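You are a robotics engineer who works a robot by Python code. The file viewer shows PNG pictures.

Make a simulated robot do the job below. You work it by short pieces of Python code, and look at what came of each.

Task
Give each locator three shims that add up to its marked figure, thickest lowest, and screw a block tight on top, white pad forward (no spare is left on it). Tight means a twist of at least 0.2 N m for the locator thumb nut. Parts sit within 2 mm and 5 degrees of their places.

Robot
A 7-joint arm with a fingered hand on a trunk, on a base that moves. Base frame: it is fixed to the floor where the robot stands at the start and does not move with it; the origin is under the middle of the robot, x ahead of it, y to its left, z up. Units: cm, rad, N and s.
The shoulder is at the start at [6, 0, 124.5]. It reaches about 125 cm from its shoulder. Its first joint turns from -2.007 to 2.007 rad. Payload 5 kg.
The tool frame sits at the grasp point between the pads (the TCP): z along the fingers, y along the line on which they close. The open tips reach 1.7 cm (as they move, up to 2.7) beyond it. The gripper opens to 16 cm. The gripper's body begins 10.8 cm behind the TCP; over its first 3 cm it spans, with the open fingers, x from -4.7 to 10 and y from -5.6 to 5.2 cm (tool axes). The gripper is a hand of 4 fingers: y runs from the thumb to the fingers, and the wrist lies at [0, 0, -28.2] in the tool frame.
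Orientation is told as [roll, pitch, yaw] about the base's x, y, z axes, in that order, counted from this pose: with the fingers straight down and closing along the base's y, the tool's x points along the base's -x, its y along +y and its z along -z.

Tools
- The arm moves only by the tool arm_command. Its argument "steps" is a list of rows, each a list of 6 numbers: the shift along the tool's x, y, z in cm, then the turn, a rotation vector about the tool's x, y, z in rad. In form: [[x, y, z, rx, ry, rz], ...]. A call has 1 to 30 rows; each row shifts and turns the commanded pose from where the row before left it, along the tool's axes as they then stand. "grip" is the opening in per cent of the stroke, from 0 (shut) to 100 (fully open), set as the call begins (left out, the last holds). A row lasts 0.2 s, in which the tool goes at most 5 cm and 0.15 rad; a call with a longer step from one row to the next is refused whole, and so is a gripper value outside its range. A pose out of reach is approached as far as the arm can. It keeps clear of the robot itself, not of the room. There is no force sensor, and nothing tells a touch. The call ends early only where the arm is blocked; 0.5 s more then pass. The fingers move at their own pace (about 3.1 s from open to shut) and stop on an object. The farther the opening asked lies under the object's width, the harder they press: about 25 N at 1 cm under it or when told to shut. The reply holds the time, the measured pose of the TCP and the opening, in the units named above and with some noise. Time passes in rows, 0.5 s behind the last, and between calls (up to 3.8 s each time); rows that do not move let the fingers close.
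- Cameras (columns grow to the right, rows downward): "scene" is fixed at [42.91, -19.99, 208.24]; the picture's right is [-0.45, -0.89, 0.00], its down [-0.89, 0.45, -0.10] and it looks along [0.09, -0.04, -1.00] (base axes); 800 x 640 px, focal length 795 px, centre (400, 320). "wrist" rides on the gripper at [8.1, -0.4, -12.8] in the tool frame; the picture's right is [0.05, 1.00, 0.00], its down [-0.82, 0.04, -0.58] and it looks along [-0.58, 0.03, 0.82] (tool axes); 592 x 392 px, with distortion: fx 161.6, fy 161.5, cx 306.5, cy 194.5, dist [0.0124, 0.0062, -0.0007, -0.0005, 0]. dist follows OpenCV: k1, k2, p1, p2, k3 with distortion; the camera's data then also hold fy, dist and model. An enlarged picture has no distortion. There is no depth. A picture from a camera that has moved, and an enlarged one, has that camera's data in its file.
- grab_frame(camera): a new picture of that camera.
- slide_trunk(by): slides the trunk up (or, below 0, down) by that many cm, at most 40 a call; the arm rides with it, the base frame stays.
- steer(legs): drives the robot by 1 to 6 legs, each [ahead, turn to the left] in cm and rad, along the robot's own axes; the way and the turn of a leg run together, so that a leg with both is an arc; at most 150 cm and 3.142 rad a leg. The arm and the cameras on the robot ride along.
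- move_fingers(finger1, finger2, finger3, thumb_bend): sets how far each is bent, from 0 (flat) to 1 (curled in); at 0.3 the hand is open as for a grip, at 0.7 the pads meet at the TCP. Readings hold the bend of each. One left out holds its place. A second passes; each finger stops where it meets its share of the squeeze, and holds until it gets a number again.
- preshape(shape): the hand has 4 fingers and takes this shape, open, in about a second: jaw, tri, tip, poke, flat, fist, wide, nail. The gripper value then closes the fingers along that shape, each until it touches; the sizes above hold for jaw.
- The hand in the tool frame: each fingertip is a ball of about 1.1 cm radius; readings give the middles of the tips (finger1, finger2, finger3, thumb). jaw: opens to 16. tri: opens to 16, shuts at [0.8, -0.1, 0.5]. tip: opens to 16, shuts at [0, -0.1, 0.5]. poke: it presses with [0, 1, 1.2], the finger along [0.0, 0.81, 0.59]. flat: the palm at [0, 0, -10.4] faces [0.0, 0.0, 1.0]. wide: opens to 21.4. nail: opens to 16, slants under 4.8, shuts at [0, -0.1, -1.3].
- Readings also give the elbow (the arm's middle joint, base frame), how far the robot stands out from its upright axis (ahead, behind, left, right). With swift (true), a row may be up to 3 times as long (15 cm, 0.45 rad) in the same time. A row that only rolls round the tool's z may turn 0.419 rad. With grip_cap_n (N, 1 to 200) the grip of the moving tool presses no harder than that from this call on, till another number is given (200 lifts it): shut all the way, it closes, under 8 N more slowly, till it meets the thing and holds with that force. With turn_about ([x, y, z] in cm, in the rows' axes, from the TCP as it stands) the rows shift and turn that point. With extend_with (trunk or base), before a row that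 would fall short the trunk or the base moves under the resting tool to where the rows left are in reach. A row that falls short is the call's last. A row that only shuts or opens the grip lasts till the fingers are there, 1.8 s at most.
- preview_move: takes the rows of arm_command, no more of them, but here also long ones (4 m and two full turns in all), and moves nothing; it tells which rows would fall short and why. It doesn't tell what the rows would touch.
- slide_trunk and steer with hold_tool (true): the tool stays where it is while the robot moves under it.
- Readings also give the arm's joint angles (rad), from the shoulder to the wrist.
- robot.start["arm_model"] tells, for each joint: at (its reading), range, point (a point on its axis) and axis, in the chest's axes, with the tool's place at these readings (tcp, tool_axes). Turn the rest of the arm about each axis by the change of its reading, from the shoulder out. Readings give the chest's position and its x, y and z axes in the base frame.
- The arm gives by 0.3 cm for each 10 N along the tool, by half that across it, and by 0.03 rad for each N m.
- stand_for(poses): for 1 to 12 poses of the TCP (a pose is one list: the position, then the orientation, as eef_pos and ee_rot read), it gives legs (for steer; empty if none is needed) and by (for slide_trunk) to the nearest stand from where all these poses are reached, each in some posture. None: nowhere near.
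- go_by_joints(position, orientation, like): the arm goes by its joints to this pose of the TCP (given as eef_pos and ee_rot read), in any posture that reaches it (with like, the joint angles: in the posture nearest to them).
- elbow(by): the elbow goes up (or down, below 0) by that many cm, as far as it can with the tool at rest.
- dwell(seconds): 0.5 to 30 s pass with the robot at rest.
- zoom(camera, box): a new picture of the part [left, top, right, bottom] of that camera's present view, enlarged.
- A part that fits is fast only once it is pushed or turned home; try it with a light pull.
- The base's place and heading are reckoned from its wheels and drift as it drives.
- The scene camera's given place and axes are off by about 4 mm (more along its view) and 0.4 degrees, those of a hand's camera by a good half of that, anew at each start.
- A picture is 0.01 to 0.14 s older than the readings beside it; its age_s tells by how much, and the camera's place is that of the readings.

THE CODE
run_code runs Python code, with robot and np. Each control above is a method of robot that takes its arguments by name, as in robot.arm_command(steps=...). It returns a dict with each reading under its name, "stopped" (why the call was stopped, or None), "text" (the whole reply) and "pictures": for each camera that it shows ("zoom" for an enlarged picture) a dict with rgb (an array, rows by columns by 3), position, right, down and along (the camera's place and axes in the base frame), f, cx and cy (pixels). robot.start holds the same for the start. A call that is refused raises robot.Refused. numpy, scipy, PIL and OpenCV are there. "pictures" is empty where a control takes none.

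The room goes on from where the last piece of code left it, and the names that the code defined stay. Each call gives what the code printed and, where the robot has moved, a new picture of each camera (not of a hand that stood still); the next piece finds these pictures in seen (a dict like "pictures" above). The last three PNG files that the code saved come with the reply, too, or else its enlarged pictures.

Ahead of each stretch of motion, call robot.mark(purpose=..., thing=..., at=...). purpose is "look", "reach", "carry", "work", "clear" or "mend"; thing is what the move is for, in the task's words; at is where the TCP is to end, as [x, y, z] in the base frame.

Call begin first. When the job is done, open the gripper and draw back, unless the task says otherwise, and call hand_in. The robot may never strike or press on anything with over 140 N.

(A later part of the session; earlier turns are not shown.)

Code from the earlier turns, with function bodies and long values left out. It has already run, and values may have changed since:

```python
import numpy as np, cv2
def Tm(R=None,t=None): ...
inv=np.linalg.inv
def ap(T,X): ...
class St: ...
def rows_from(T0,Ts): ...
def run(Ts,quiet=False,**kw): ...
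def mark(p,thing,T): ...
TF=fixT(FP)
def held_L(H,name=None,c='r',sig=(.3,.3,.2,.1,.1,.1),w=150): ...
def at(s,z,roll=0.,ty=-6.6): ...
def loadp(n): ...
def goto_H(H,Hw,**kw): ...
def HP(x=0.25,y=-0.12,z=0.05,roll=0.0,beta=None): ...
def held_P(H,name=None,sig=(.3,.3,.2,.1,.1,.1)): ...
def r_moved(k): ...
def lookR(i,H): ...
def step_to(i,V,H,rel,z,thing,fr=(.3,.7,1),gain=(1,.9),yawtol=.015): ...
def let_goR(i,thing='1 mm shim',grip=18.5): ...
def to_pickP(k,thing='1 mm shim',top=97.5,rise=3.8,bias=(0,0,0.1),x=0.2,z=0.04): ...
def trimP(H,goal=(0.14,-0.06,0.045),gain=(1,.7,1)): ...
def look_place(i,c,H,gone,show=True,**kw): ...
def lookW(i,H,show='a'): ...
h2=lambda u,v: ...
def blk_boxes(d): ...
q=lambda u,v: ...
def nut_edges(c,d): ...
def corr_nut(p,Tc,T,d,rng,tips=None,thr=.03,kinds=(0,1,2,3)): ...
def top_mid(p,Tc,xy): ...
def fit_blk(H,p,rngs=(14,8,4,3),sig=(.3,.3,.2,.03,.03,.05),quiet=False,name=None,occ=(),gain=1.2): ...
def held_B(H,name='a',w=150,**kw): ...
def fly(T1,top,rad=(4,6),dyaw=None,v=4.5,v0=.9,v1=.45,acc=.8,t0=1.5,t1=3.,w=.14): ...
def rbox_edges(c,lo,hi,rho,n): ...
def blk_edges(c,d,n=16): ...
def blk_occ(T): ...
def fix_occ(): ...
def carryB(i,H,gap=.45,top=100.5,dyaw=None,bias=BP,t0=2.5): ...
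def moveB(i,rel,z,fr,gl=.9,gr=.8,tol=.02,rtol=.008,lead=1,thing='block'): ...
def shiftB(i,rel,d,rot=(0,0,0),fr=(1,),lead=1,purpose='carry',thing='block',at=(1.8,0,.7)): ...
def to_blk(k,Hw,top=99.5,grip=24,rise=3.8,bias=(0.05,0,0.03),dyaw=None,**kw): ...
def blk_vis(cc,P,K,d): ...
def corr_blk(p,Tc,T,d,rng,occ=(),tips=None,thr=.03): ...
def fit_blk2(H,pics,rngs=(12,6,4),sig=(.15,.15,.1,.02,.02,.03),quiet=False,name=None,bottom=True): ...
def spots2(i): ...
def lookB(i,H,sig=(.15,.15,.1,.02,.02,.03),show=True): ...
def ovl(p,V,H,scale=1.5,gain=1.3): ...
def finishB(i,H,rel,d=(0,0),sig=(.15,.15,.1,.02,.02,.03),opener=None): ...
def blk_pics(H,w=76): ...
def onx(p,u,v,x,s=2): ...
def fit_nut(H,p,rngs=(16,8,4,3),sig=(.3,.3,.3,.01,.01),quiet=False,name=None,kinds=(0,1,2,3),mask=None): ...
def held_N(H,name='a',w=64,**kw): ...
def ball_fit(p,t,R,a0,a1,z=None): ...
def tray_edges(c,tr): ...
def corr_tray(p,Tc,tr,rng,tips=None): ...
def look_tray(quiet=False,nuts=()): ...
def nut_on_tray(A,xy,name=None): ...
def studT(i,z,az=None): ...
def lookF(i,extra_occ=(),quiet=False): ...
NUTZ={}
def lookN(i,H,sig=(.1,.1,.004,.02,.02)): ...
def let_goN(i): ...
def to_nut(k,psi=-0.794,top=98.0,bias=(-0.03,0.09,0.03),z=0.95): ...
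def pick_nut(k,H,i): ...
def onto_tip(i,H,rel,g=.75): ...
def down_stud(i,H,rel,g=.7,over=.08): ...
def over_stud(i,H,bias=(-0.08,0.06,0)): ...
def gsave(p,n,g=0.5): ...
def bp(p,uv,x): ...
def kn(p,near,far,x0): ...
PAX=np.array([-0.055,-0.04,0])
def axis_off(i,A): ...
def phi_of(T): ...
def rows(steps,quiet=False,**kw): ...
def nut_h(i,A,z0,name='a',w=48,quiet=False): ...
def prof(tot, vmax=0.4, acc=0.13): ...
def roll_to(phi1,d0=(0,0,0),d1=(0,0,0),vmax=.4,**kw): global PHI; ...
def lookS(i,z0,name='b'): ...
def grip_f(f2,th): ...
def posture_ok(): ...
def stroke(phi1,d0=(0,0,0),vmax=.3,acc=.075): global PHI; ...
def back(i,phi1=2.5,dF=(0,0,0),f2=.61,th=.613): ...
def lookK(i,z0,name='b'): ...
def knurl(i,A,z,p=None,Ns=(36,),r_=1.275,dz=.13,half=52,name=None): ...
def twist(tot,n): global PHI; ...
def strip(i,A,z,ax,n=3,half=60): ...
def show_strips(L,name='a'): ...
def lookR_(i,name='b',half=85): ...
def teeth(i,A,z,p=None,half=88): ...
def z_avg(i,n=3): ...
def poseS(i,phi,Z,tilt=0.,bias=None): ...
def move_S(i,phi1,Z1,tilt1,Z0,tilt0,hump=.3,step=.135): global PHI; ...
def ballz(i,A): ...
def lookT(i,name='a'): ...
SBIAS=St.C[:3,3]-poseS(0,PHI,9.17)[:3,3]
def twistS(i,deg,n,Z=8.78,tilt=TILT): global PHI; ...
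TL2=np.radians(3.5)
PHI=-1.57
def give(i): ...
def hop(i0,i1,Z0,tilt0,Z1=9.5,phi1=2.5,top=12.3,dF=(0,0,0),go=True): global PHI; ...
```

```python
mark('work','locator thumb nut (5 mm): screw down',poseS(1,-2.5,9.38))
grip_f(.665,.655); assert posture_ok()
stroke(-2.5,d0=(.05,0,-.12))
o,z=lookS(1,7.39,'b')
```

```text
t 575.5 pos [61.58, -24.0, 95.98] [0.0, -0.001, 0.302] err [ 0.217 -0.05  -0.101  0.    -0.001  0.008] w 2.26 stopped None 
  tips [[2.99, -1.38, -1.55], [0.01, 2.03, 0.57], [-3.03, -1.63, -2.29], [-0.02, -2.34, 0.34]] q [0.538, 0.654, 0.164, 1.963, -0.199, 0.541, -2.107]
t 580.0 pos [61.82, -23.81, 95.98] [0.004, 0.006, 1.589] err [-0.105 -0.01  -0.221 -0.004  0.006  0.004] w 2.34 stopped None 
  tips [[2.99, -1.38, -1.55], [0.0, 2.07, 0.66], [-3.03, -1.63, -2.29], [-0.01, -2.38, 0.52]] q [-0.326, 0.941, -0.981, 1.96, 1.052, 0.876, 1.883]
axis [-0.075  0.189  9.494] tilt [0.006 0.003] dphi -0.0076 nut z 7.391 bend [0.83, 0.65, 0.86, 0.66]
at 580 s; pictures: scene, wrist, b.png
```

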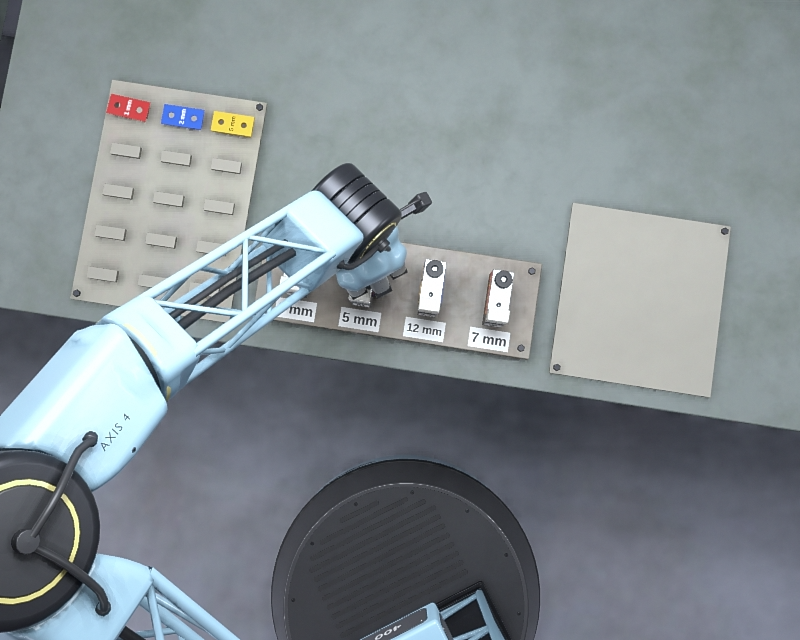

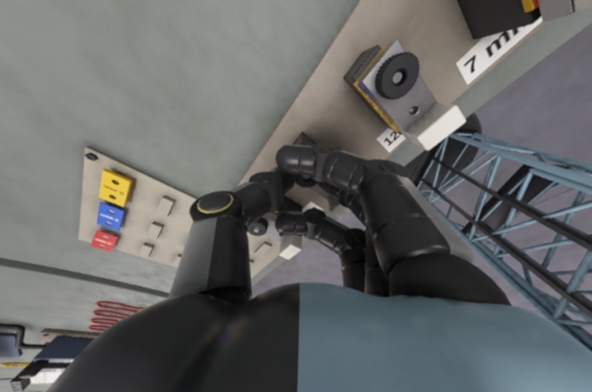

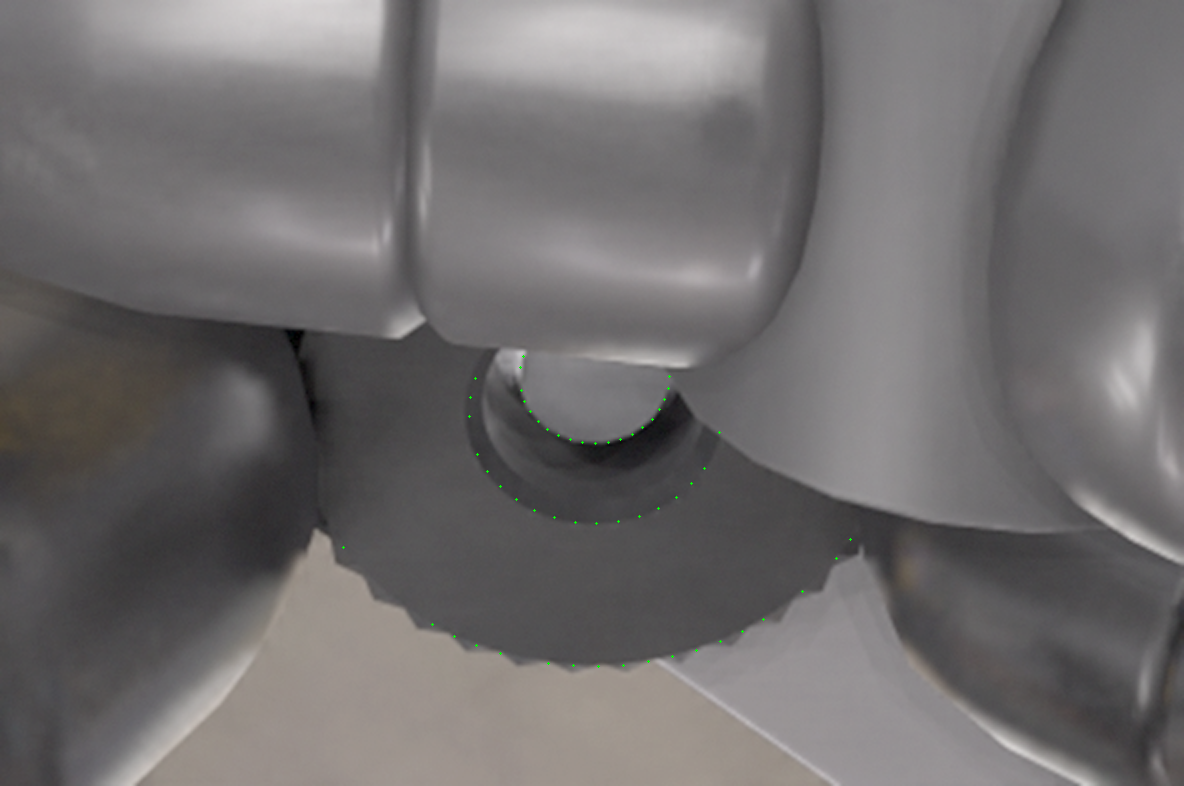

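```python
def cyc(i,z,dF=(0,0,0),f=(.665,.655),d0=(0,0,-.05),phi0=2.5,phi1=-2.5):
    back(i,phi1=phi0,dF=dF); o,z=lookS(i,z,None)
    if np.hypot(o[0],o[1])>.25: print('off centre: stop'); return o,z
    grip_f(*f); assert posture_ok(); stroke(phi1,d0=(-.4*o[0],-.4*o[1],d0[2]))
    return lookS(i,z-.0198*(phi0-phi1),'b')
mark('work','locator thumb nut (5 mm): screw down',poseS(1,-2.5,9.33))
o,z=cyc(1,z,dF=(.06,-.08,0))
print(ap(inv(studT(1,0))@St.C,PAX).round(3))
```

```text
t 581.2 pos [61.8, -23.83, 95.94] [0.007, 0.001, 1.59] err [-0.085  0.01  -0.181 -0.007  0.001  0.003] w 2.53 stopped None 
  tips [[2.99, -1.38, -1.55], [0.08, 2.85, 0.63], [-3.03, -1.63, -2.29], [-0.01, -3.1, 0.39]] q [-0.325, 0.941, -0.979, 1.958, 1.052, 0.876, 1.88]
t 585.1 pos [61.93, -23.89, 95.93] [-0.001, 0.004, 0.308] err [-0.148  0.084 -0.171  0.001  0.004  0.002] w 2.52 stopped None 
  tips [[2.99, -1.38, -1.55], [0.08, 2.85, 0.63], [-3.03, -1.63, -2.29], [-0.01, -3.1, 0.39]] q [0.517, 0.656, 0.14, 1.958, -0.171, 0.538, -2.138]
axis [0.071 0.092 9.425] tilt [-0.001  0.005] dphi -0.0021 nut z 7.414 bend [0.83, 0.61, 0.86, 0.61]
t 586.3 pos [61.77, -23.9, 95.98] [-0.002, 0.002, 0.307] err [ 0.008  0.123 -0.221  0.002  0.002  0.003] w 2.29 stopped None 
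  tips [[2.99, -1.38, -1.55], [0.0, 2.04, 0.79], [-3.03, -1.63, -2.29], [-0.01, -2.32, 0.53]] q [0.517, 0.654, 0.14, 1.96, -0.169, 0.539, -2.136]
t 590.7 pos [61.74, -23.95, 95.9] [0.003, -0.002, 1.586] err [-0.079  0.028 -0.191 -0.003 -0.002  0.007] w 2.23 stopped None 
  tips [[2.99, -1.38, -1.55], [0.0, 2.04, 0.79], [-3.03, -1.63, -2.29], [0.04, -2.21, 0.43]] q [-0.323, 0.944, -0.986, 1.96, 1.065, 0.883, 1.868]
axis [-0.008 -0.011  9.472] tilt [ 0.003 -0.001] dphi -0.0069 nut z 7.296 bend [0.83, 0.65, 0.86, 0.65]
[ 0.003 -0.033  9.333]
at 591 s; pictures: scene, wrist, b.png
```

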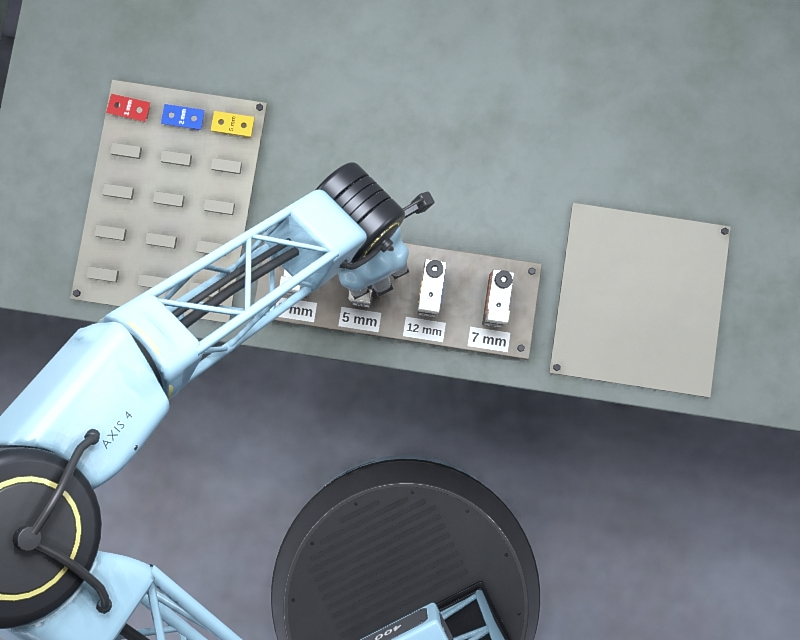

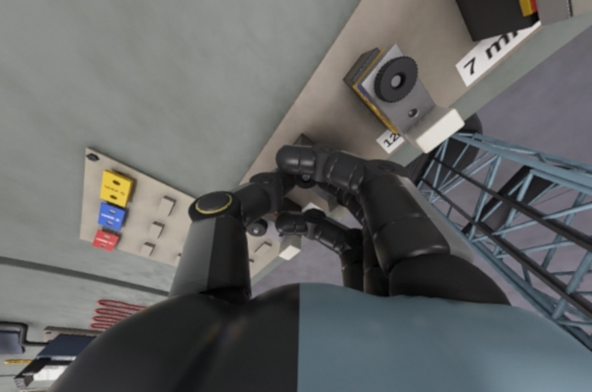

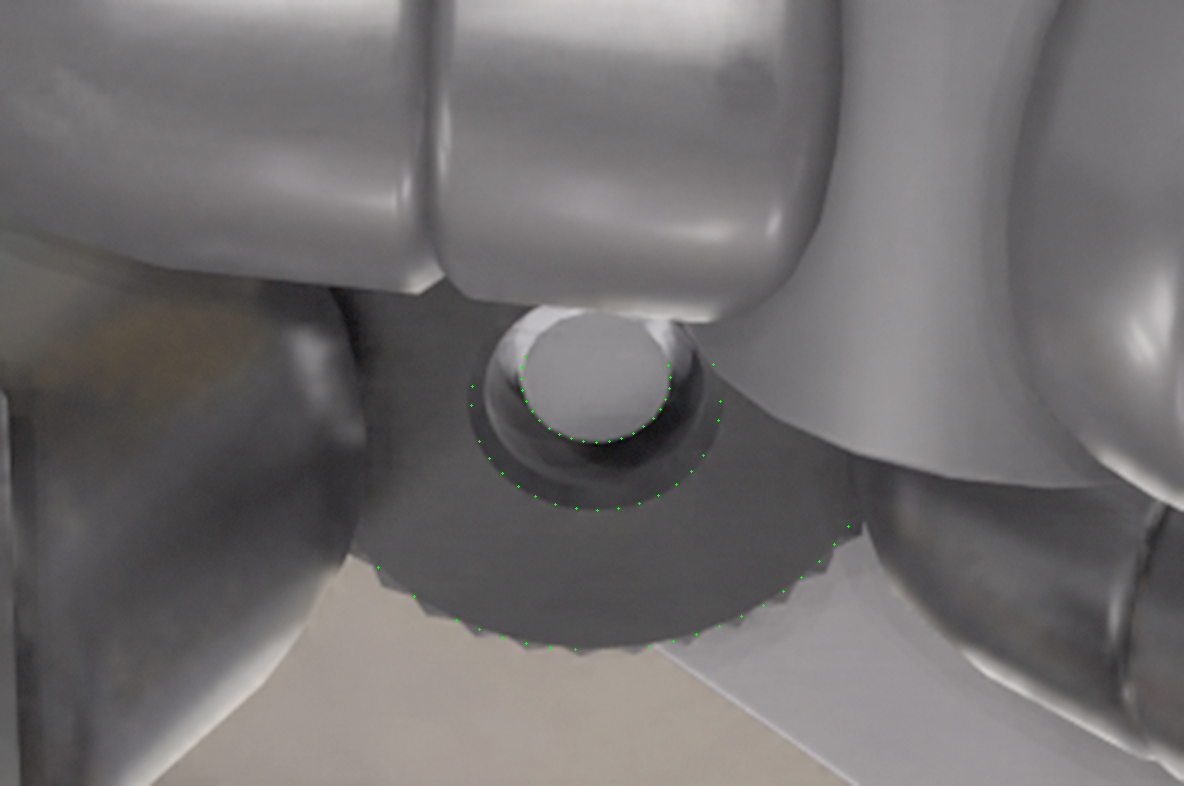

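```python
mark('work','locator thumb nut (5 mm): screw down',poseS(1,-2.5,9.18))
o,z=cyc(1,z,dF=(0,0,-.03),f=(.668,.658),d0=(0,0,-.04))
if abs(z-7.198)<.025:
    o,z=cyc(1,z,dF=(0,0,-.04),f=(.672,.663),d0=(0,0,-.04))
print(ap(inv(studT(1,0))@St.C,PAX).round(3))
```

```text
t 591.7 pos [61.82, -23.98, 95.84] [0.005, -0.003, 1.594] err [-0.047 -0.051 -0.131 -0.005 -0.003 -0.001] w 2.55 stopped None 
  tips [[2.99, -1.38, -1.55], [0.02, 2.93, 0.64], [-3.03, -1.63, -2.29], [-0.03, -3.27, 0.4]] q [-0.321, 0.946, -0.983, 1.958, 1.063, 0.883, 1.864]
t 595.6 pos [61.84, -23.95, 95.79] [0.003, -0.001, 0.31] err [-0.09   0.053 -0.111 -0.003 -0.001  0.   ] w 2.51 stopped None 
  tips [[2.99, -1.38, -1.55], [0.02, 2.93, 0.64], [-3.03, -1.63, -2.29], [-0.11, -3.12, 0.4]] q [0.508, 0.654, 0.126, 1.96, -0.145, 0.536, -2.162]
axis [-0.027  0.021  9.322] tilt [0.002 0.001] dphi -0.0022 nut z 7.299 bend [0.83, 0.61, 0.86, 0.61]
t 596.8 pos [61.86, -23.97, 95.82] [0.001, -0.003, 0.308] err [-0.103  0.028 -0.141 -0.001 -0.003  0.002] w 2.26 stopped None 
  tips [[2.99, -1.38, -1.55], [0.06, 2.06, 0.73], [-3.03, -1.63, -2.29], [-0.07, -2.26, 0.39]] q [0.506, 0.654, 0.124, 1.96, -0.145, 0.536, -2.161]
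t 601.3 pos [61.67, -24.15, 95.83] [-0.002, 0.0, 1.586] err [ 0.106  0.107 -0.191  0.002  0.     0.007] w 2.23 stopped None 
  tips [[2.99, -1.38, -1.55], [0.06, 2.06, 0.73], [-3.03, -1.63, -2.29], [-0.03, -2.27, 0.38]] q [-0.332, 0.955, -1.002, 1.962, 1.084, 0.892, 1.855]
axis [ 0.046 -0.061  9.491] tilt [-0.002  0.002] dphi -0.0079 nut z 7.204 bend [0.83, 0.65, 0.86, 0.66]
t 602.3 pos [61.67, -24.17, 95.78] [-0.003, 0.0, 1.589] err [ 0.126  0.107 -0.141  0.003  0.     0.004] w 2.54 stopped None 
  tips [[2.99, -1.38, -1.55], [-0.08, 2.92, 0.51], [-3.03, -1.63, -2.29], [0.12, -3.19, 0.39]] q [-0.33, 0.955, -0.998, 1.962, 1.084, 0.89, 1.852]
t 606.2 pos [61.55, -24.04, 95.68] [-0.003, -0.001, 0.311] err [ 0.213  0.07  -0.081  0.003 -0.001 -0.001] w 2.49 stopped None 
  tips [[2.99, -1.38, -1.55], [-0.08, 2.92, 0.51], [-3.03, -1.63, -2.29], [-0.02, -3.09, 0.46]] q [0.482, 0.654, 0.094, 1.96, -0.119, 0.531, -2.185]
axis [ 0.005 -0.029  9.254] tilt [-0.001  0.004] dphi 0.0003 nut z 7.207 bend [0.83, 0.61, 0.86, 0.6]
t 607.4 pos [61.84, -24.1, 95.82] [-0.004, 0.002, 0.309] err [-0.045 -0.076 -0.221  0.004  0.002  0.001] w 2.25 stopped None 
  tips [[2.99, -1.38, -1.55], [0.07, 2.07, 0.83], [-3.03, -1.63, -2.29], [0.03, -2.04, 0.48]] q [0.482, 0.653, 0.093, 1.962, -0.119, 0.531, -2.182]
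t 611.8 pos [61.84, -24.0, 95.94] [-0.007, 0.0, 1.586] err [-0.03  -0.061 -0.381  0.007  0.     0.007] w 2.15 stopped None 
  tips [[2.99, -1.38, -1.55], [0.07, 2.07, 0.83], [-3.03, -1.63, -2.29], [0.0, -1.96, 0.37]] q [-0.335, 0.96, -1.005, 1.963, 1.094, 0.894, 1.85]
axis [0.094 0.029 9.402] tilt [-0.005  0.   ] dphi -0.0066 nut z 7.102 bend [0.83, 0.64, 0.86, 0.66]
[ 0.012 -0.03   9.183]
at 612 s; pictures: scene, wrist, b.png
```

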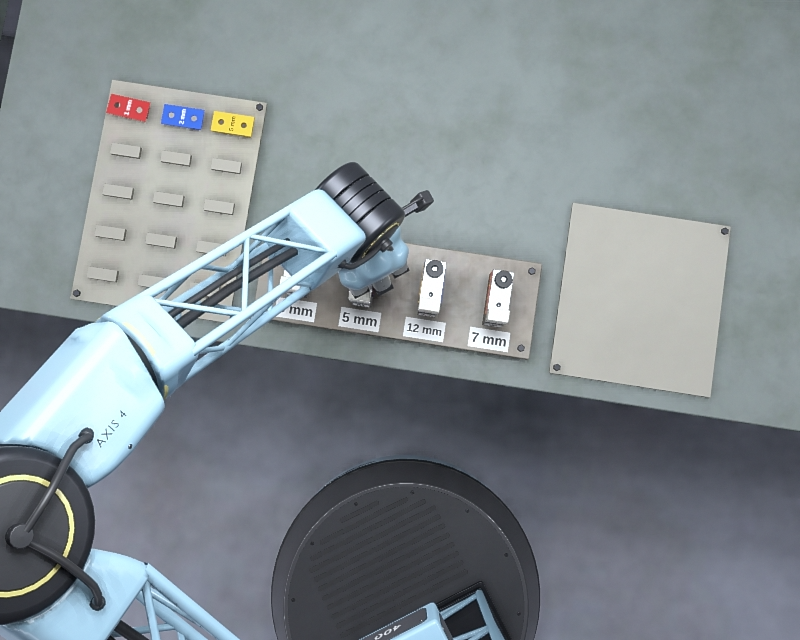

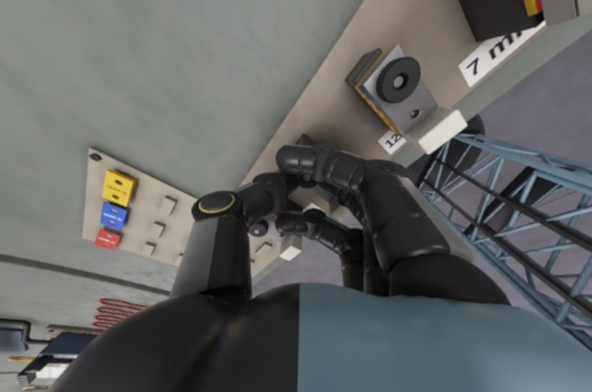

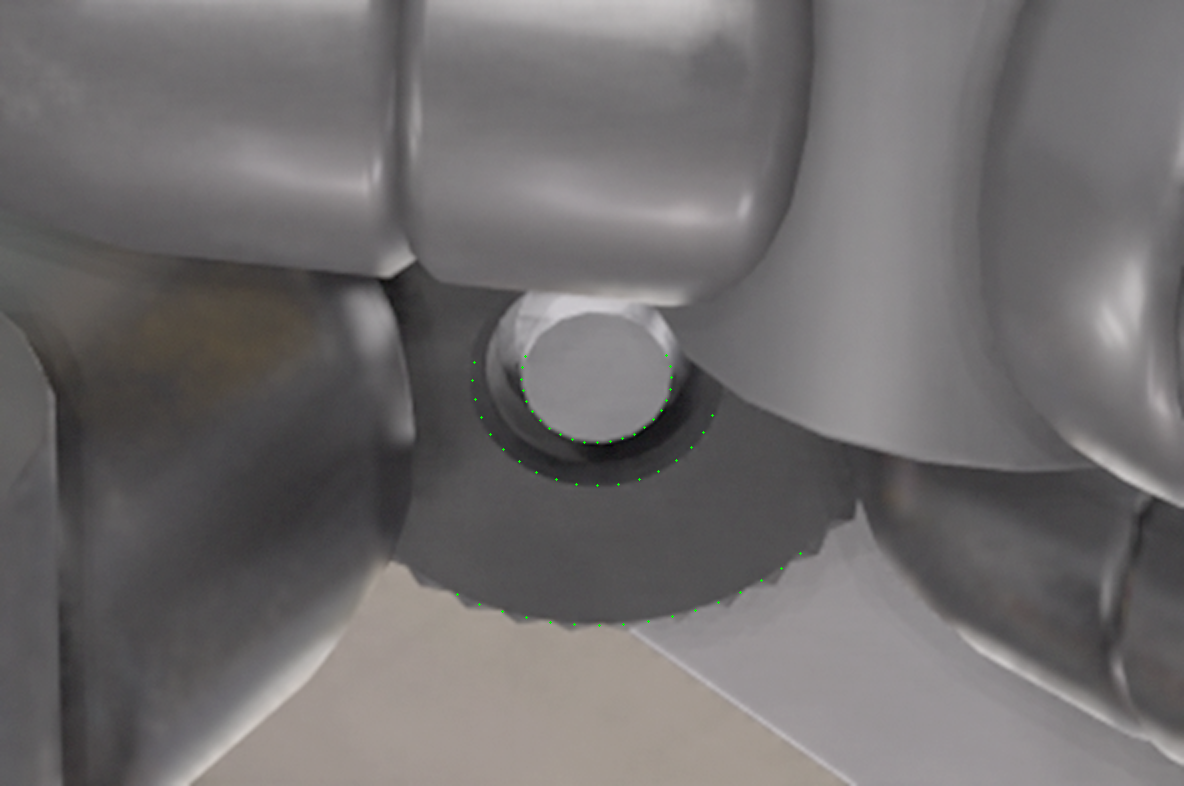

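```python
mark('work','locator thumb nut (5 mm): screw down',poseS(1,-2.5,9.1))
o,z=cyc(1,z,dF=(0,0,-.05),f=(.675,.661),d0=(0,0,-.04))
print(ap(inv(studT(1,0))@St.C,PAX).round(3)); print(z_avg(1,3)); lookT(1,'a')
```

```text
t 612.8 pos [61.71, -24.08, 95.71] [-0.004, 0.001, 1.589] err [ 0.047  0.07  -0.151  0.004  0.001  0.004] w 2.48 stopped None 
  tips [[2.99, -1.38, -1.55], [0.04, 2.77, 0.5], [-3.03, -1.63, -2.29], [0.03, -3.1, 0.44]] q [-0.333, 0.96, -1.004, 1.963, 1.094, 0.894, 1.847]
t 616.9 pos [61.68, -24.07, 95.7] [0.006, 0.002, 0.311] err [ 0.106 -0.007 -0.191 -0.006  0.002 -0.001] w 2.49 stopped None 
  tips [[2.99, -1.38, -1.55], [0.04, 2.77, 0.5], [-3.03, -1.63, -2.29], [0.07, -2.98, 0.35]] q [0.49, 0.656, 0.101, 1.958, -0.115, 0.536, -2.192]
axis [-0.06  -0.054  9.294] tilt [0.007 0.004] dphi -0.0007 nut z 7.105 bend [0.83, 0.61, 0.86, 0.61]
t 618.1 pos [61.64, -24.1, 95.83] [0.004, 0.002, 0.31] err [ 0.154 -0.023 -0.321 -0.004  0.002  0.   ] w 2.21 stopped None 
  tips [[2.99, -1.38, -1.55], [0.08, 1.98, 0.83], [-3.03, -1.63, -2.29], [0.03, -2.08, 0.39]] q [0.489, 0.656, 0.099, 1.958, -0.115, 0.538, -2.19]
t 622.6 pos [61.8, -24.16, 95.91] [-0.002, 0.004, 1.592] err [ 0.132  0.014 -0.441  0.002  0.004  0.001] w 2.02 stopped None 
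  tips [[2.99, -1.38, -1.55], [-0.04, 1.83, 0.7], [-3.03, -1.63, -2.29], [0.02, -1.61, 0.07]] q [-0.34, 0.965, -1.012, 1.962, 1.094, 0.899, 1.845]
axis [ 0.05  -0.048  9.407] tilt [-0.001  0.002] dphi -0.0029 nut z 7.003 bend [0.83, 0.65, 0.86, 0.66]
[ 0.036 -0.009  9.093]
[7.001 7.001 7.001]
axis [ 0.052 -0.049  9.407] PHI -2.500 dphi -0.0029 q7 1.845 nut z 7.002 teeth phase 9.94 amp 0.095 arc 66 | finger r 1.81 z 8.55, thumb r 1.63 z 9.19
at 623 s; pictures: scene, wrist, b.png, a.png
```

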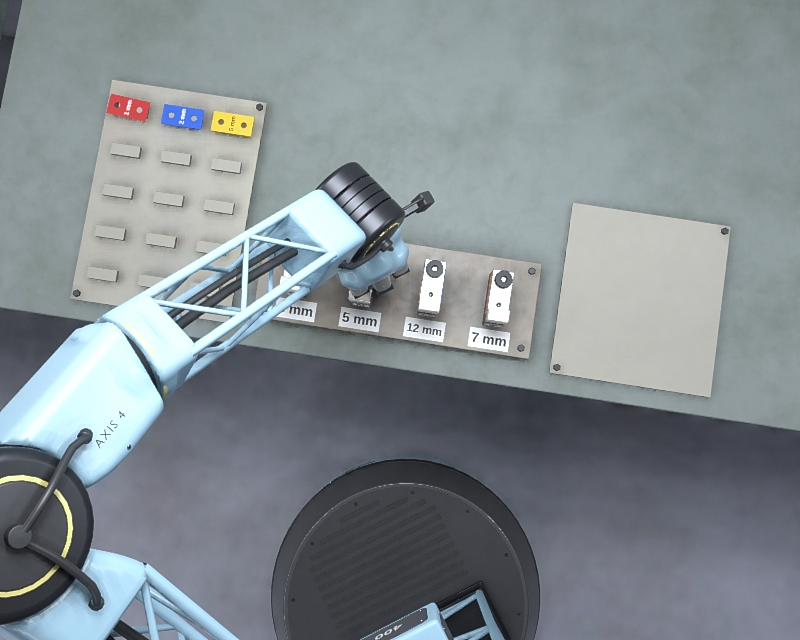

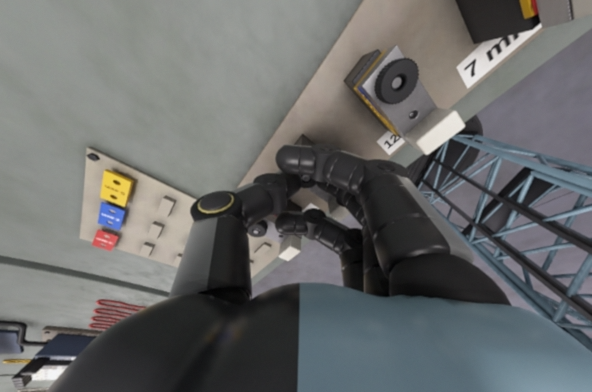

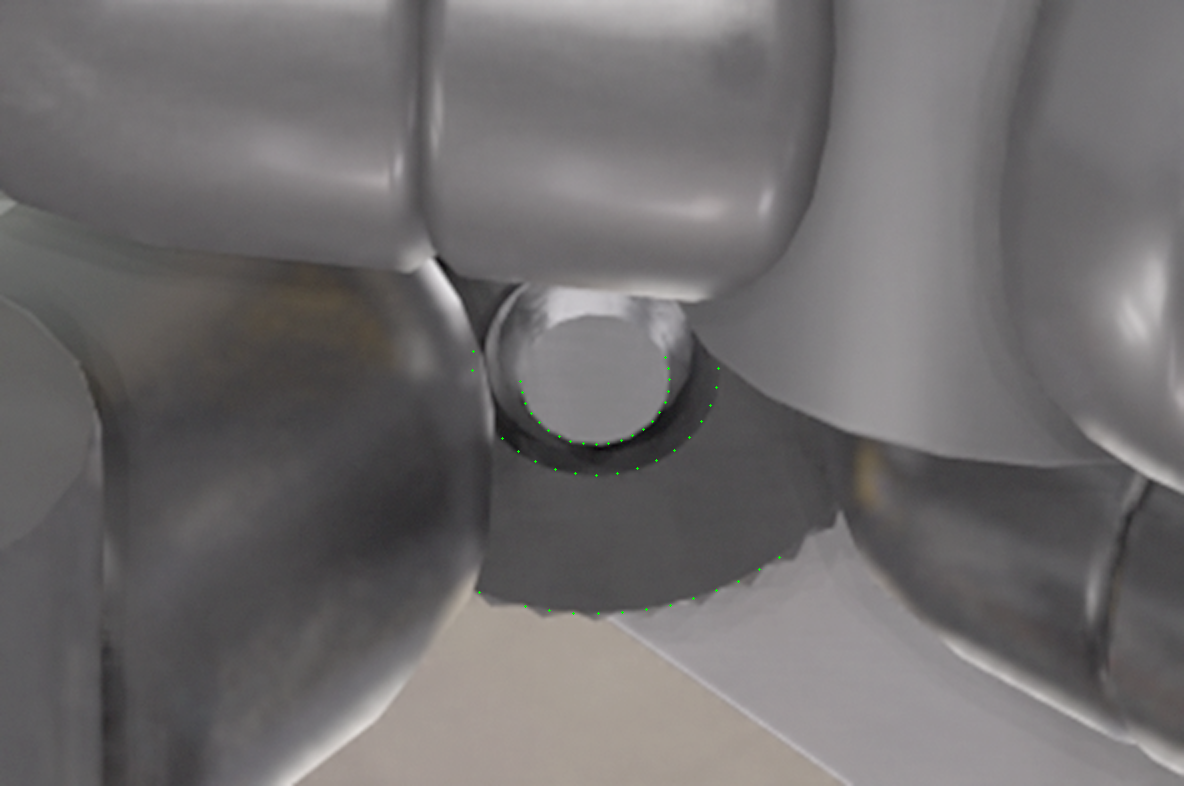

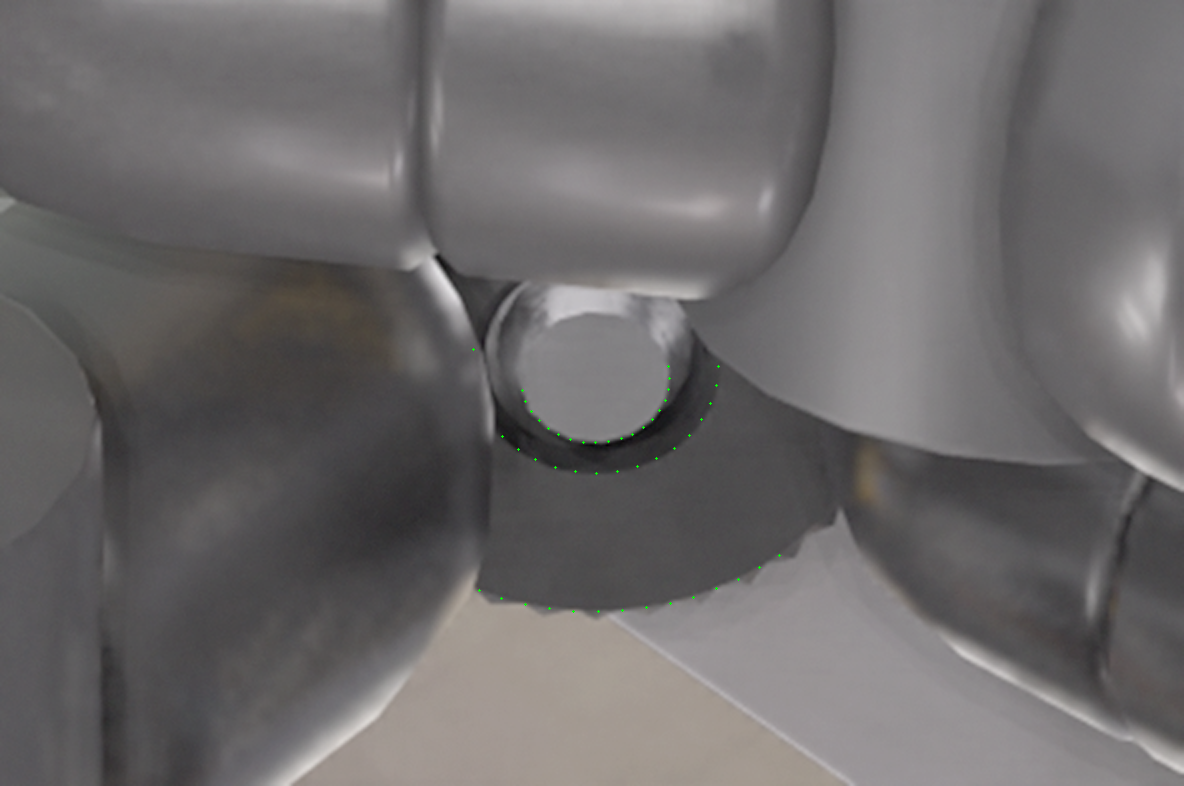

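```python
mark('work','locator thumb nut (5 mm): screw down',poseS(1,np.radians(-65),8.1,TL2))
grip_f(.61,.613); assert posture_ok()
move_S(1,np.radians(-65),8.1,TL2,9.093,0.,hump=.45)
give(1); print(z_avg(1,2)); lookT(1,'a')
```

```text
t 623.6 pos [61.84, -23.95, 95.65] [-0.002, 0.002, 1.594] err [-0.077 -0.03  -0.181  0.002  0.002 -0.001] w 2.51 stopped None 
  tips [[2.99, -1.38, -1.55], [0.0, 2.93, 0.59], [-3.03, -1.63, -2.29], [-0.03, -3.08, 0.41]] q [-0.339, 0.967, -1.011, 1.962, 1.096, 0.899, 1.843]
t 626.3 pos [61.87, -23.83, 94.77] [0.06, -0.003, 2.957] err [-0.036 -0.055 -0.294  0.001 -0.003  0.002] w 2.52 stopped None 
  tips [[2.99, -1.38, -1.55], [0.0, 2.93, 0.59], [-3.03, -1.63, -2.29], [0.0, -3.13, 0.41]] q [-0.232, 0.848, -0.792, 1.967, 0.859, 0.691, 0.672]
act-cmd (tool) [ 0.048 -0.144 -0.149] yaw 0.0039 thumb F [-1.36  3.05  7.5 ] finger F [ 1.18 -2.45  7.67] teeth phase 0.11 amp 0.252 arc 75
[7.003 7.003]
axis [-0.038  0.195  8.243] PHI -1.134 dphi -0.0039 q7 0.672 nut z 7.004 teeth phase 0.11 amp 0.251 arc 75 | finger r 2.72 z 7.67, thumb r 3.34 z 7.50
at 626 s; pictures: scene, wrist, a.png
```

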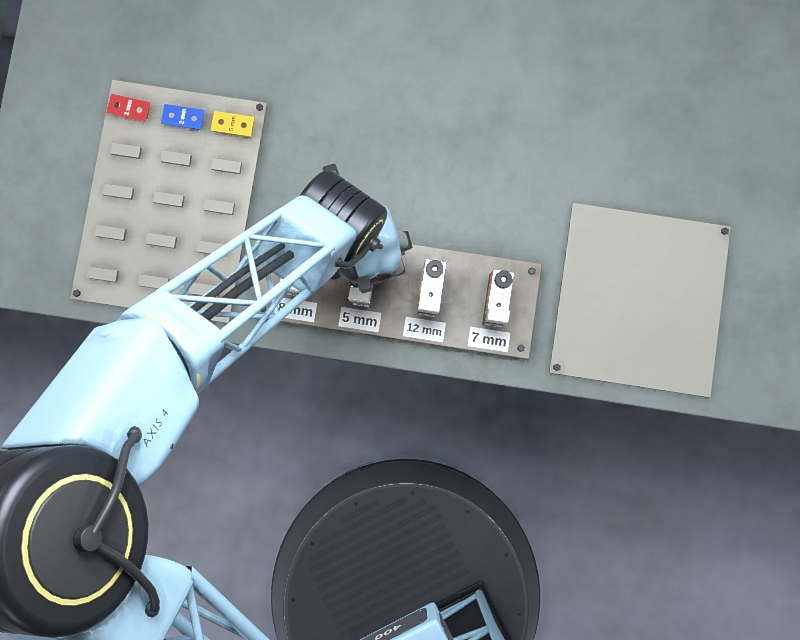

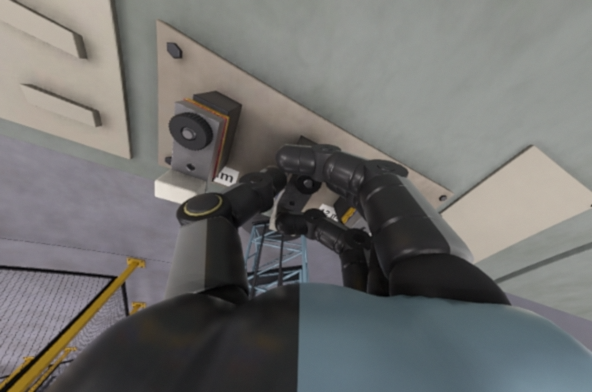

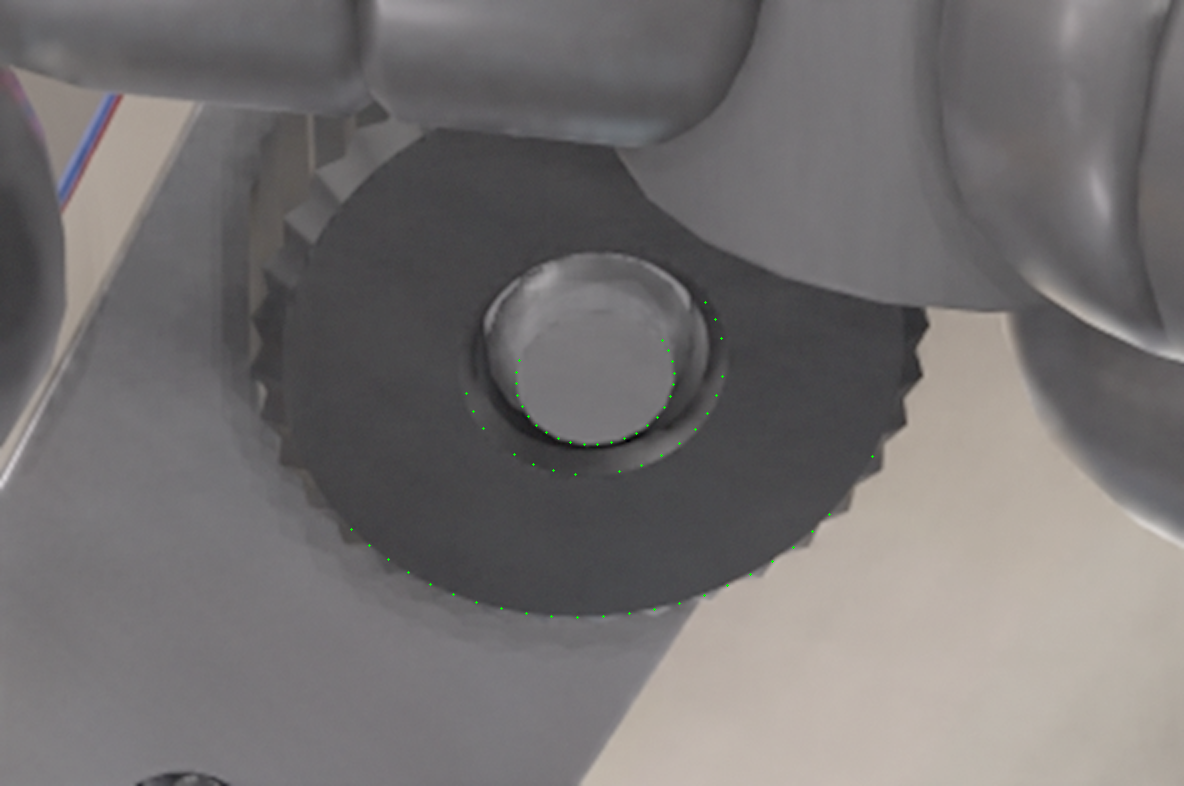

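```python
mark('work','locator thumb nut (5 mm): screw down',poseS(1,np.radians(-112),8.1,TL2))
grip_f(.667,.664); assert posture_ok()
give(1)
twistS(1,47,7,Z=8.1,tilt=TL2)
give(1); print(z_avg(1,2)); lookT(1,'a')
```

```text
t 627.6 pos [61.97, -23.55, 95.1] [0.058, -0.001, 2.953] err [ 0.012 -0.328 -0.642  0.003 -0.001  0.006] w 2.14 stopped None 
  tips [[2.99, -1.38, -1.55], [0.0, 2.63, 0.93], [-3.03, -1.63, -2.29], [0.0, -1.67, 0.41]] q [-0.236, 0.845, -0.796, 1.967, 0.859, 0.695, 0.679]
act-cmd (tool) [ 0.097 -0.368 -0.392] yaw 0.0072 thumb F [-0.8   1.97  7.82] finger F [ 1.   -1.96  7.54] teeth phase 9.86 amp 0.203 arc 50
t 629.6 pos [61.82, -23.98, 94.91] [0.063, 0.004, 2.142] err [-0.002  0.088 -0.426 -0.002  0.004 -0.003] w 2.19 stopped None 
  tips [[2.99, -1.38, -1.55], [0.01, 2.39, 0.73], [-3.03, -1.63, -2.29], [0.07, -2.11, 0.22]] q [-0.321, 0.958, -0.951, 1.93, 0.983, 0.852, 1.405]
act-cmd (tool) [ 0.09  -0.09  -0.266] yaw -0.0023 thumb F [0.97 2.06 7.86] finger F [-0.77 -2.11  7.63] teeth phase 0.86 amp 0.095 arc 59
[6.987 6.988]
axis [0.112 0.099 8.363] PHI -1.955 dphi 0.0024 q7 1.405 nut z 6.987 teeth phase 0.84 amp 0.109 arc 54 | finger r 2.25 z 7.63, thumb r 2.28 z 7.86
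at 630 s; pictures: scene, wrist, a.png
```

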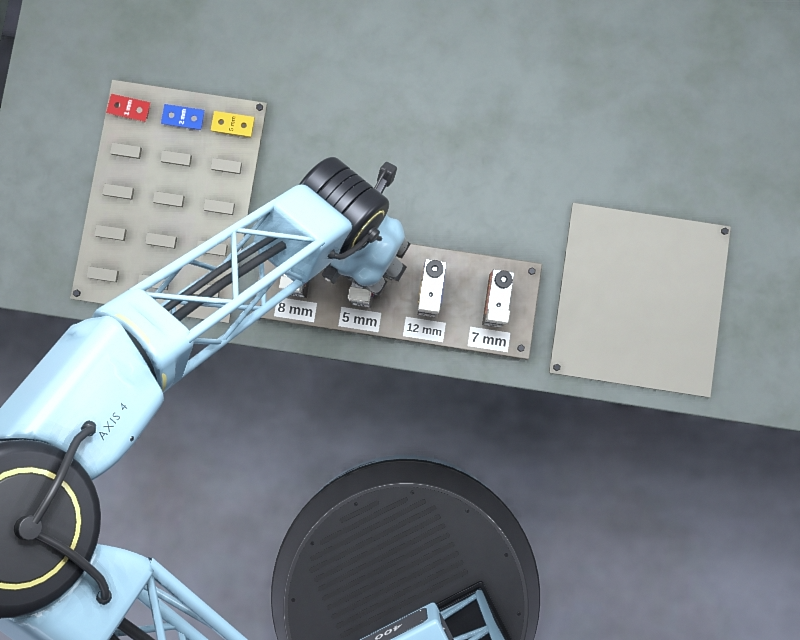

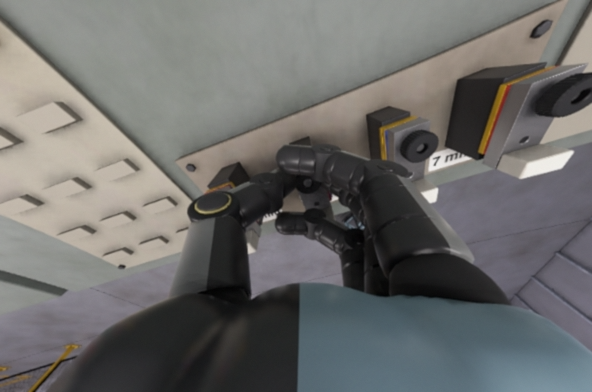

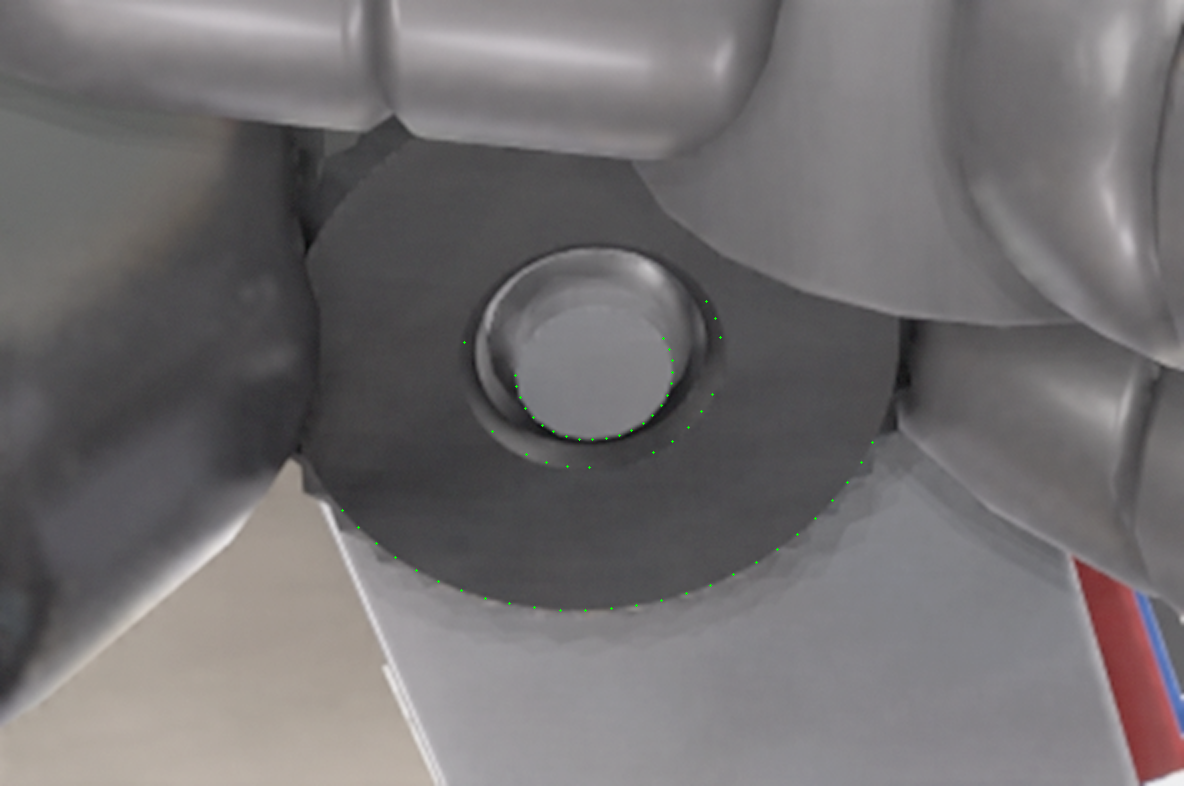

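```python
def side_back(i,deg=-65,Z=8.1):
    global PHI
    grip_f(.61,.613); assert posture_ok()
    twistS(i,np.degrees(PHI)-deg,7,Z=Z,tilt=TL2)
side_back(1)
give(1); print(z_avg(1,2))
grip_f(.667,.664); assert posture_ok()
give(1)
twistS(1,47,7,Z=8.1,tilt=TL2)
give(1); print(z_avg(1,2)); lookT(1,'a')
```

```text
t 630.7 pos [61.78, -23.93, 94.58] [0.06, 0.0, 2.137] err [-0.066  0.075 -0.096  0.001 -0.     0.002] w 2.48 stopped None 
  tips [[2.99, -1.38, -1.55], [-0.04, 2.79, 0.73], [-3.03, -1.63, -2.29], [-0.02, -3.07, 0.38]] q [-0.318, 0.958, -0.948, 1.936, 0.988, 0.852, 1.403]
t 632.6 pos [61.85, -23.95, 94.59] [0.065, -0.004, 2.956] err [-0.034  0.055 -0.107 -0.004 -0.004  0.003] w 2.48 stopped None 
  tips [[2.99, -1.38, -1.55], [-0.04, 2.79, 0.73], [-3.03, -1.63, -2.29], [-0.01, -3.03, 0.33]] q [-0.225, 0.846, -0.784, 1.967, 0.853, 0.682, 0.674]
act-cmd (tool) [ 0.054  0.001 -0.034] yaw 0.0024 thumb F [-1.26  2.82  7.47] finger F [ 1.16 -2.48  7.43] teeth phase 1.14 amp 0.244 arc 72
[6.997 6.997]
t 633.8 pos [61.83, -23.61, 94.82] [0.062, 0.0, 2.953] err [-0.115 -0.261 -0.357 -0.001 -0.     0.006] w 2.14 stopped None 
  tips [[2.99, -1.38, -1.55], [-0.03, 2.75, 0.93], [-3.03, -1.63, -2.29], [-0.04, -1.84, 0.44]] q [-0.232, 0.843, -0.787, 1.967, 0.853, 0.686, 0.682]
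act-cmd (tool) [ 0.093 -0.364 -0.346] yaw 0.0067 thumb F [-0.91  2.1   7.72] finger F [ 1.02 -2.09  7.51] teeth phase 1.07 amp 0.235 arc 65
t 635.7 pos [62.22, -23.76, 94.89] [0.066, 0.007, 2.141] err [ 0.027 -0.368 -0.434 -0.005  0.007 -0.002] w 2.16 stopped None 
  tips [[2.99, -1.38, -1.55], [-0.07, 2.5, 0.86], [-3.03, -1.63, -2.29], [-0.04, -1.84, 0.44]] q [-0.328, 0.963, -0.96, 1.929, 0.988, 0.855, 1.407]
act-cmd (tool) [ 0.154 -0.324 -0.376] yaw -0.0010 thumb F [0.92 2.04 7.75] finger F [-0.74 -1.99  7.6 ] teeth phase 6.53 amp 0.120 arc 38
[6.987 6.987]
axis [0.264 0.298 8.459] PHI -1.955 dphi 0.0011 q7 1.407 nut z 6.988 teeth phase 6.50 amp 0.120 arc 38 | finger r 2.12 z 7.61, thumb r 2.24 z 7.75
at 636 s; pictures: scene, wrist, a.png
```

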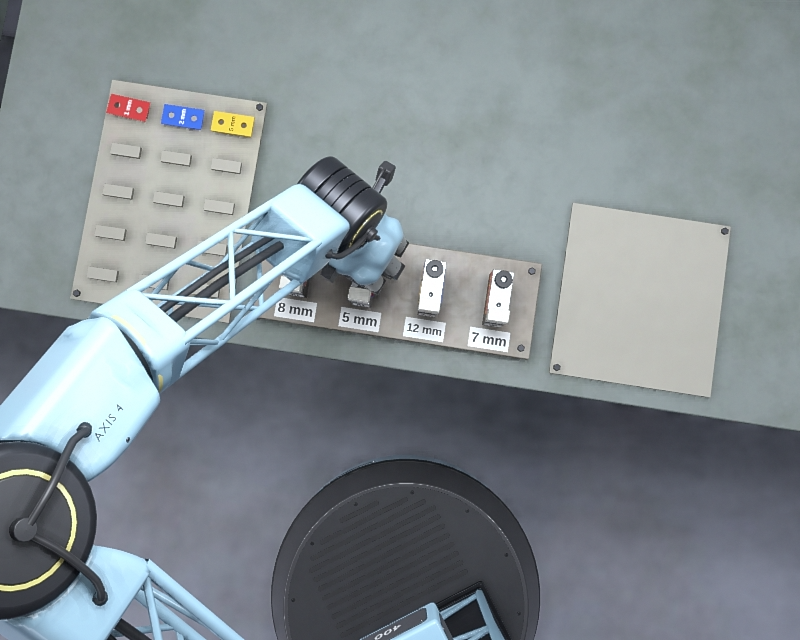

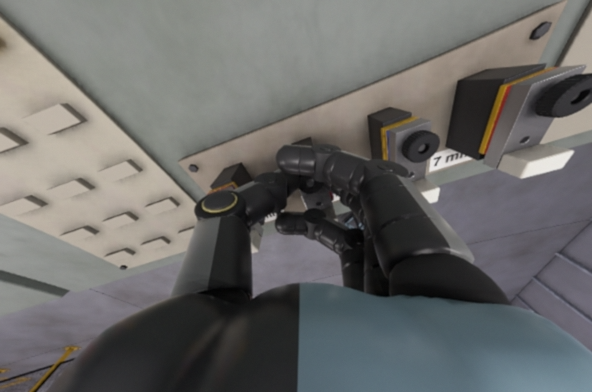

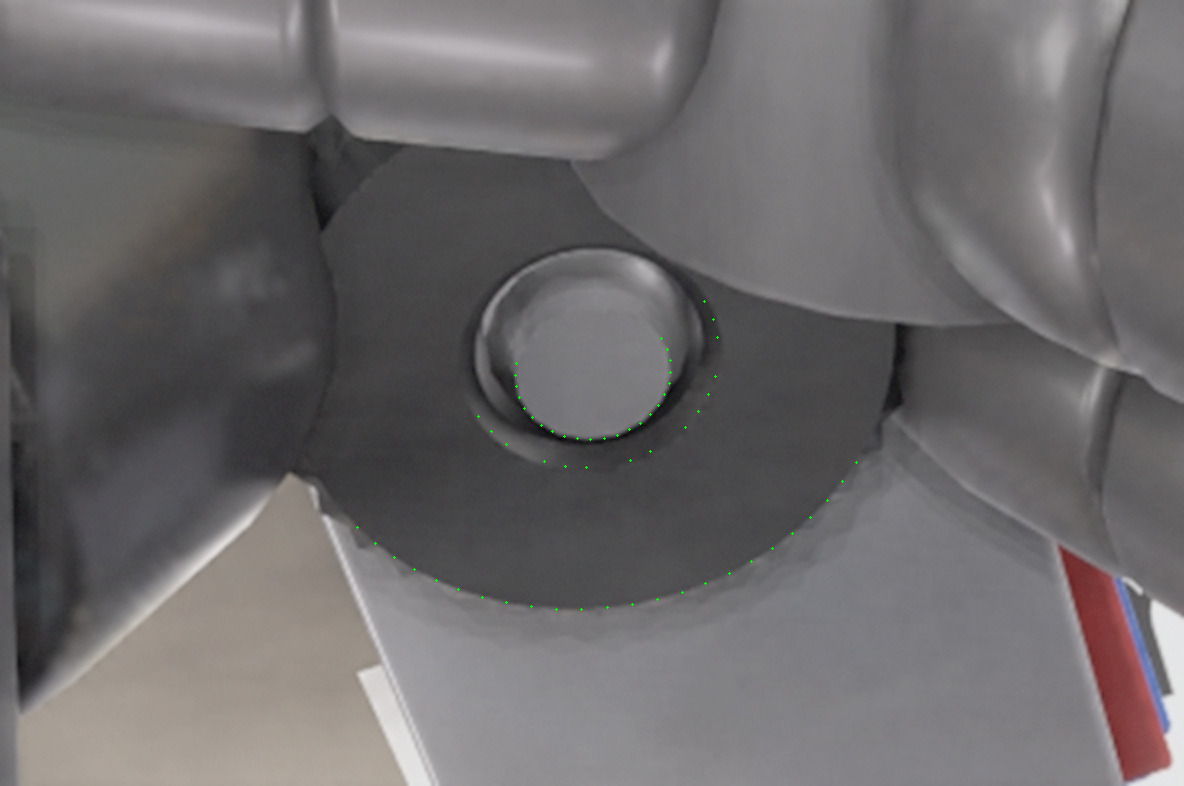

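```python
mark('work','locator thumb nut (5 mm): tighten',poseS(1,np.radians(-110),8.1,TL2))
side_back(1)
give(1); print(z_avg(1,2))
grip_f(.72,.71); assert posture_ok()
give(1); print(z_avg(1,1))
twistS(1,45,7,Z=8.1,tilt=TL2)
give(1); print(z_avg(1,2)); lookT(1,'a')
```

```text
t 636.7 pos [61.87, -24.08, 94.55] [0.064, 0.004, 2.137] err [ 0.109  0.078 -0.066 -0.003  0.004  0.002] w 2.55 stopped None 
  tips [[2.99, -1.38, -1.55], [-0.02, 2.91, 0.73], [-3.03, -1.63, -2.29], [-0.06, -3.21, 0.41]] q [-0.325, 0.965, -0.956, 1.934, 0.991, 0.852, 1.403]
t 638.6 pos [61.76, -23.94, 94.76] [0.062, 0.001, 2.961] err [-0.124  0.072 -0.276 -0.001  0.001 -0.002] w 2.52 stopped None 
  tips [[2.99, -1.38, -1.55], [-0.01, 2.69, 0.65], [-3.03, -1.63, -2.29], [-0.05, -3.12, 0.44]] q [-0.23, 0.846, -0.787, 1.97, 0.859, 0.679, 0.668]
act-cmd (tool) [ 0.031 -0.098 -0.147] yaw -0.0014 thumb F [-1.41  2.96  7.45] finger F [ 1.09 -2.29  7.61] teeth phase 6.61 amp 0.251 arc 70
[6.994 6.993]
t 639.8 pos [61.92, -23.43, 94.97] [0.065, 0.002, 2.96] err [-0.059 -0.445 -0.518 -0.004  0.002 -0.001] w 2.17 stopped None 
  tips [[2.99, -1.38, -1.55], [0.02, 2.71, 0.79], [-3.03, -1.63, -2.29], [0.01, -1.42, 0.44]] q [-0.239, 0.845, -0.792, 1.97, 0.857, 0.682, 0.677]
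act-cmd (tool) [ 0.116 -0.528 -0.44 ] yaw 0.0010 thumb F [-0.74  1.89  7.83] finger F [ 1.01 -1.86  7.74] teeth phase 6.65 amp 0.192 arc 46
[6.992]
t 641.8 pos [62.35, -23.65, 94.83] [0.059, 0.0, 2.177] err [ 0.024 -0.538 -0.384  0.002  0.    -0.004] w 2.16 stopped None 
  tips [[2.99, -1.38, -1.55], [0.0, 2.55, 0.8], [-3.03, -1.63, -2.29], [-0.05, -1.21, 0.39]] q [-0.325, 0.958, -0.953, 1.925, 0.986, 0.86, 1.374]
act-cmd (tool) [ 0.056 -0.655 -0.349] yaw -0.0018 thumb F [0.64 1.83 7.8 ] finger F [-0.6  -1.74  7.61] teeth phase 1.75 amp 0.063 arc 27
[6.978 6.978]
axis [0.269 0.654 8.412] PHI -1.920 dphi 0.0018 q7 1.374 nut z 6.978 teeth phase 1.73 amp 0.061 arc 31 | finger r 1.84 z 7.61, thumb r 1.94 z 7.80
at 642 s; pictures: scene, wrist, a.png
```

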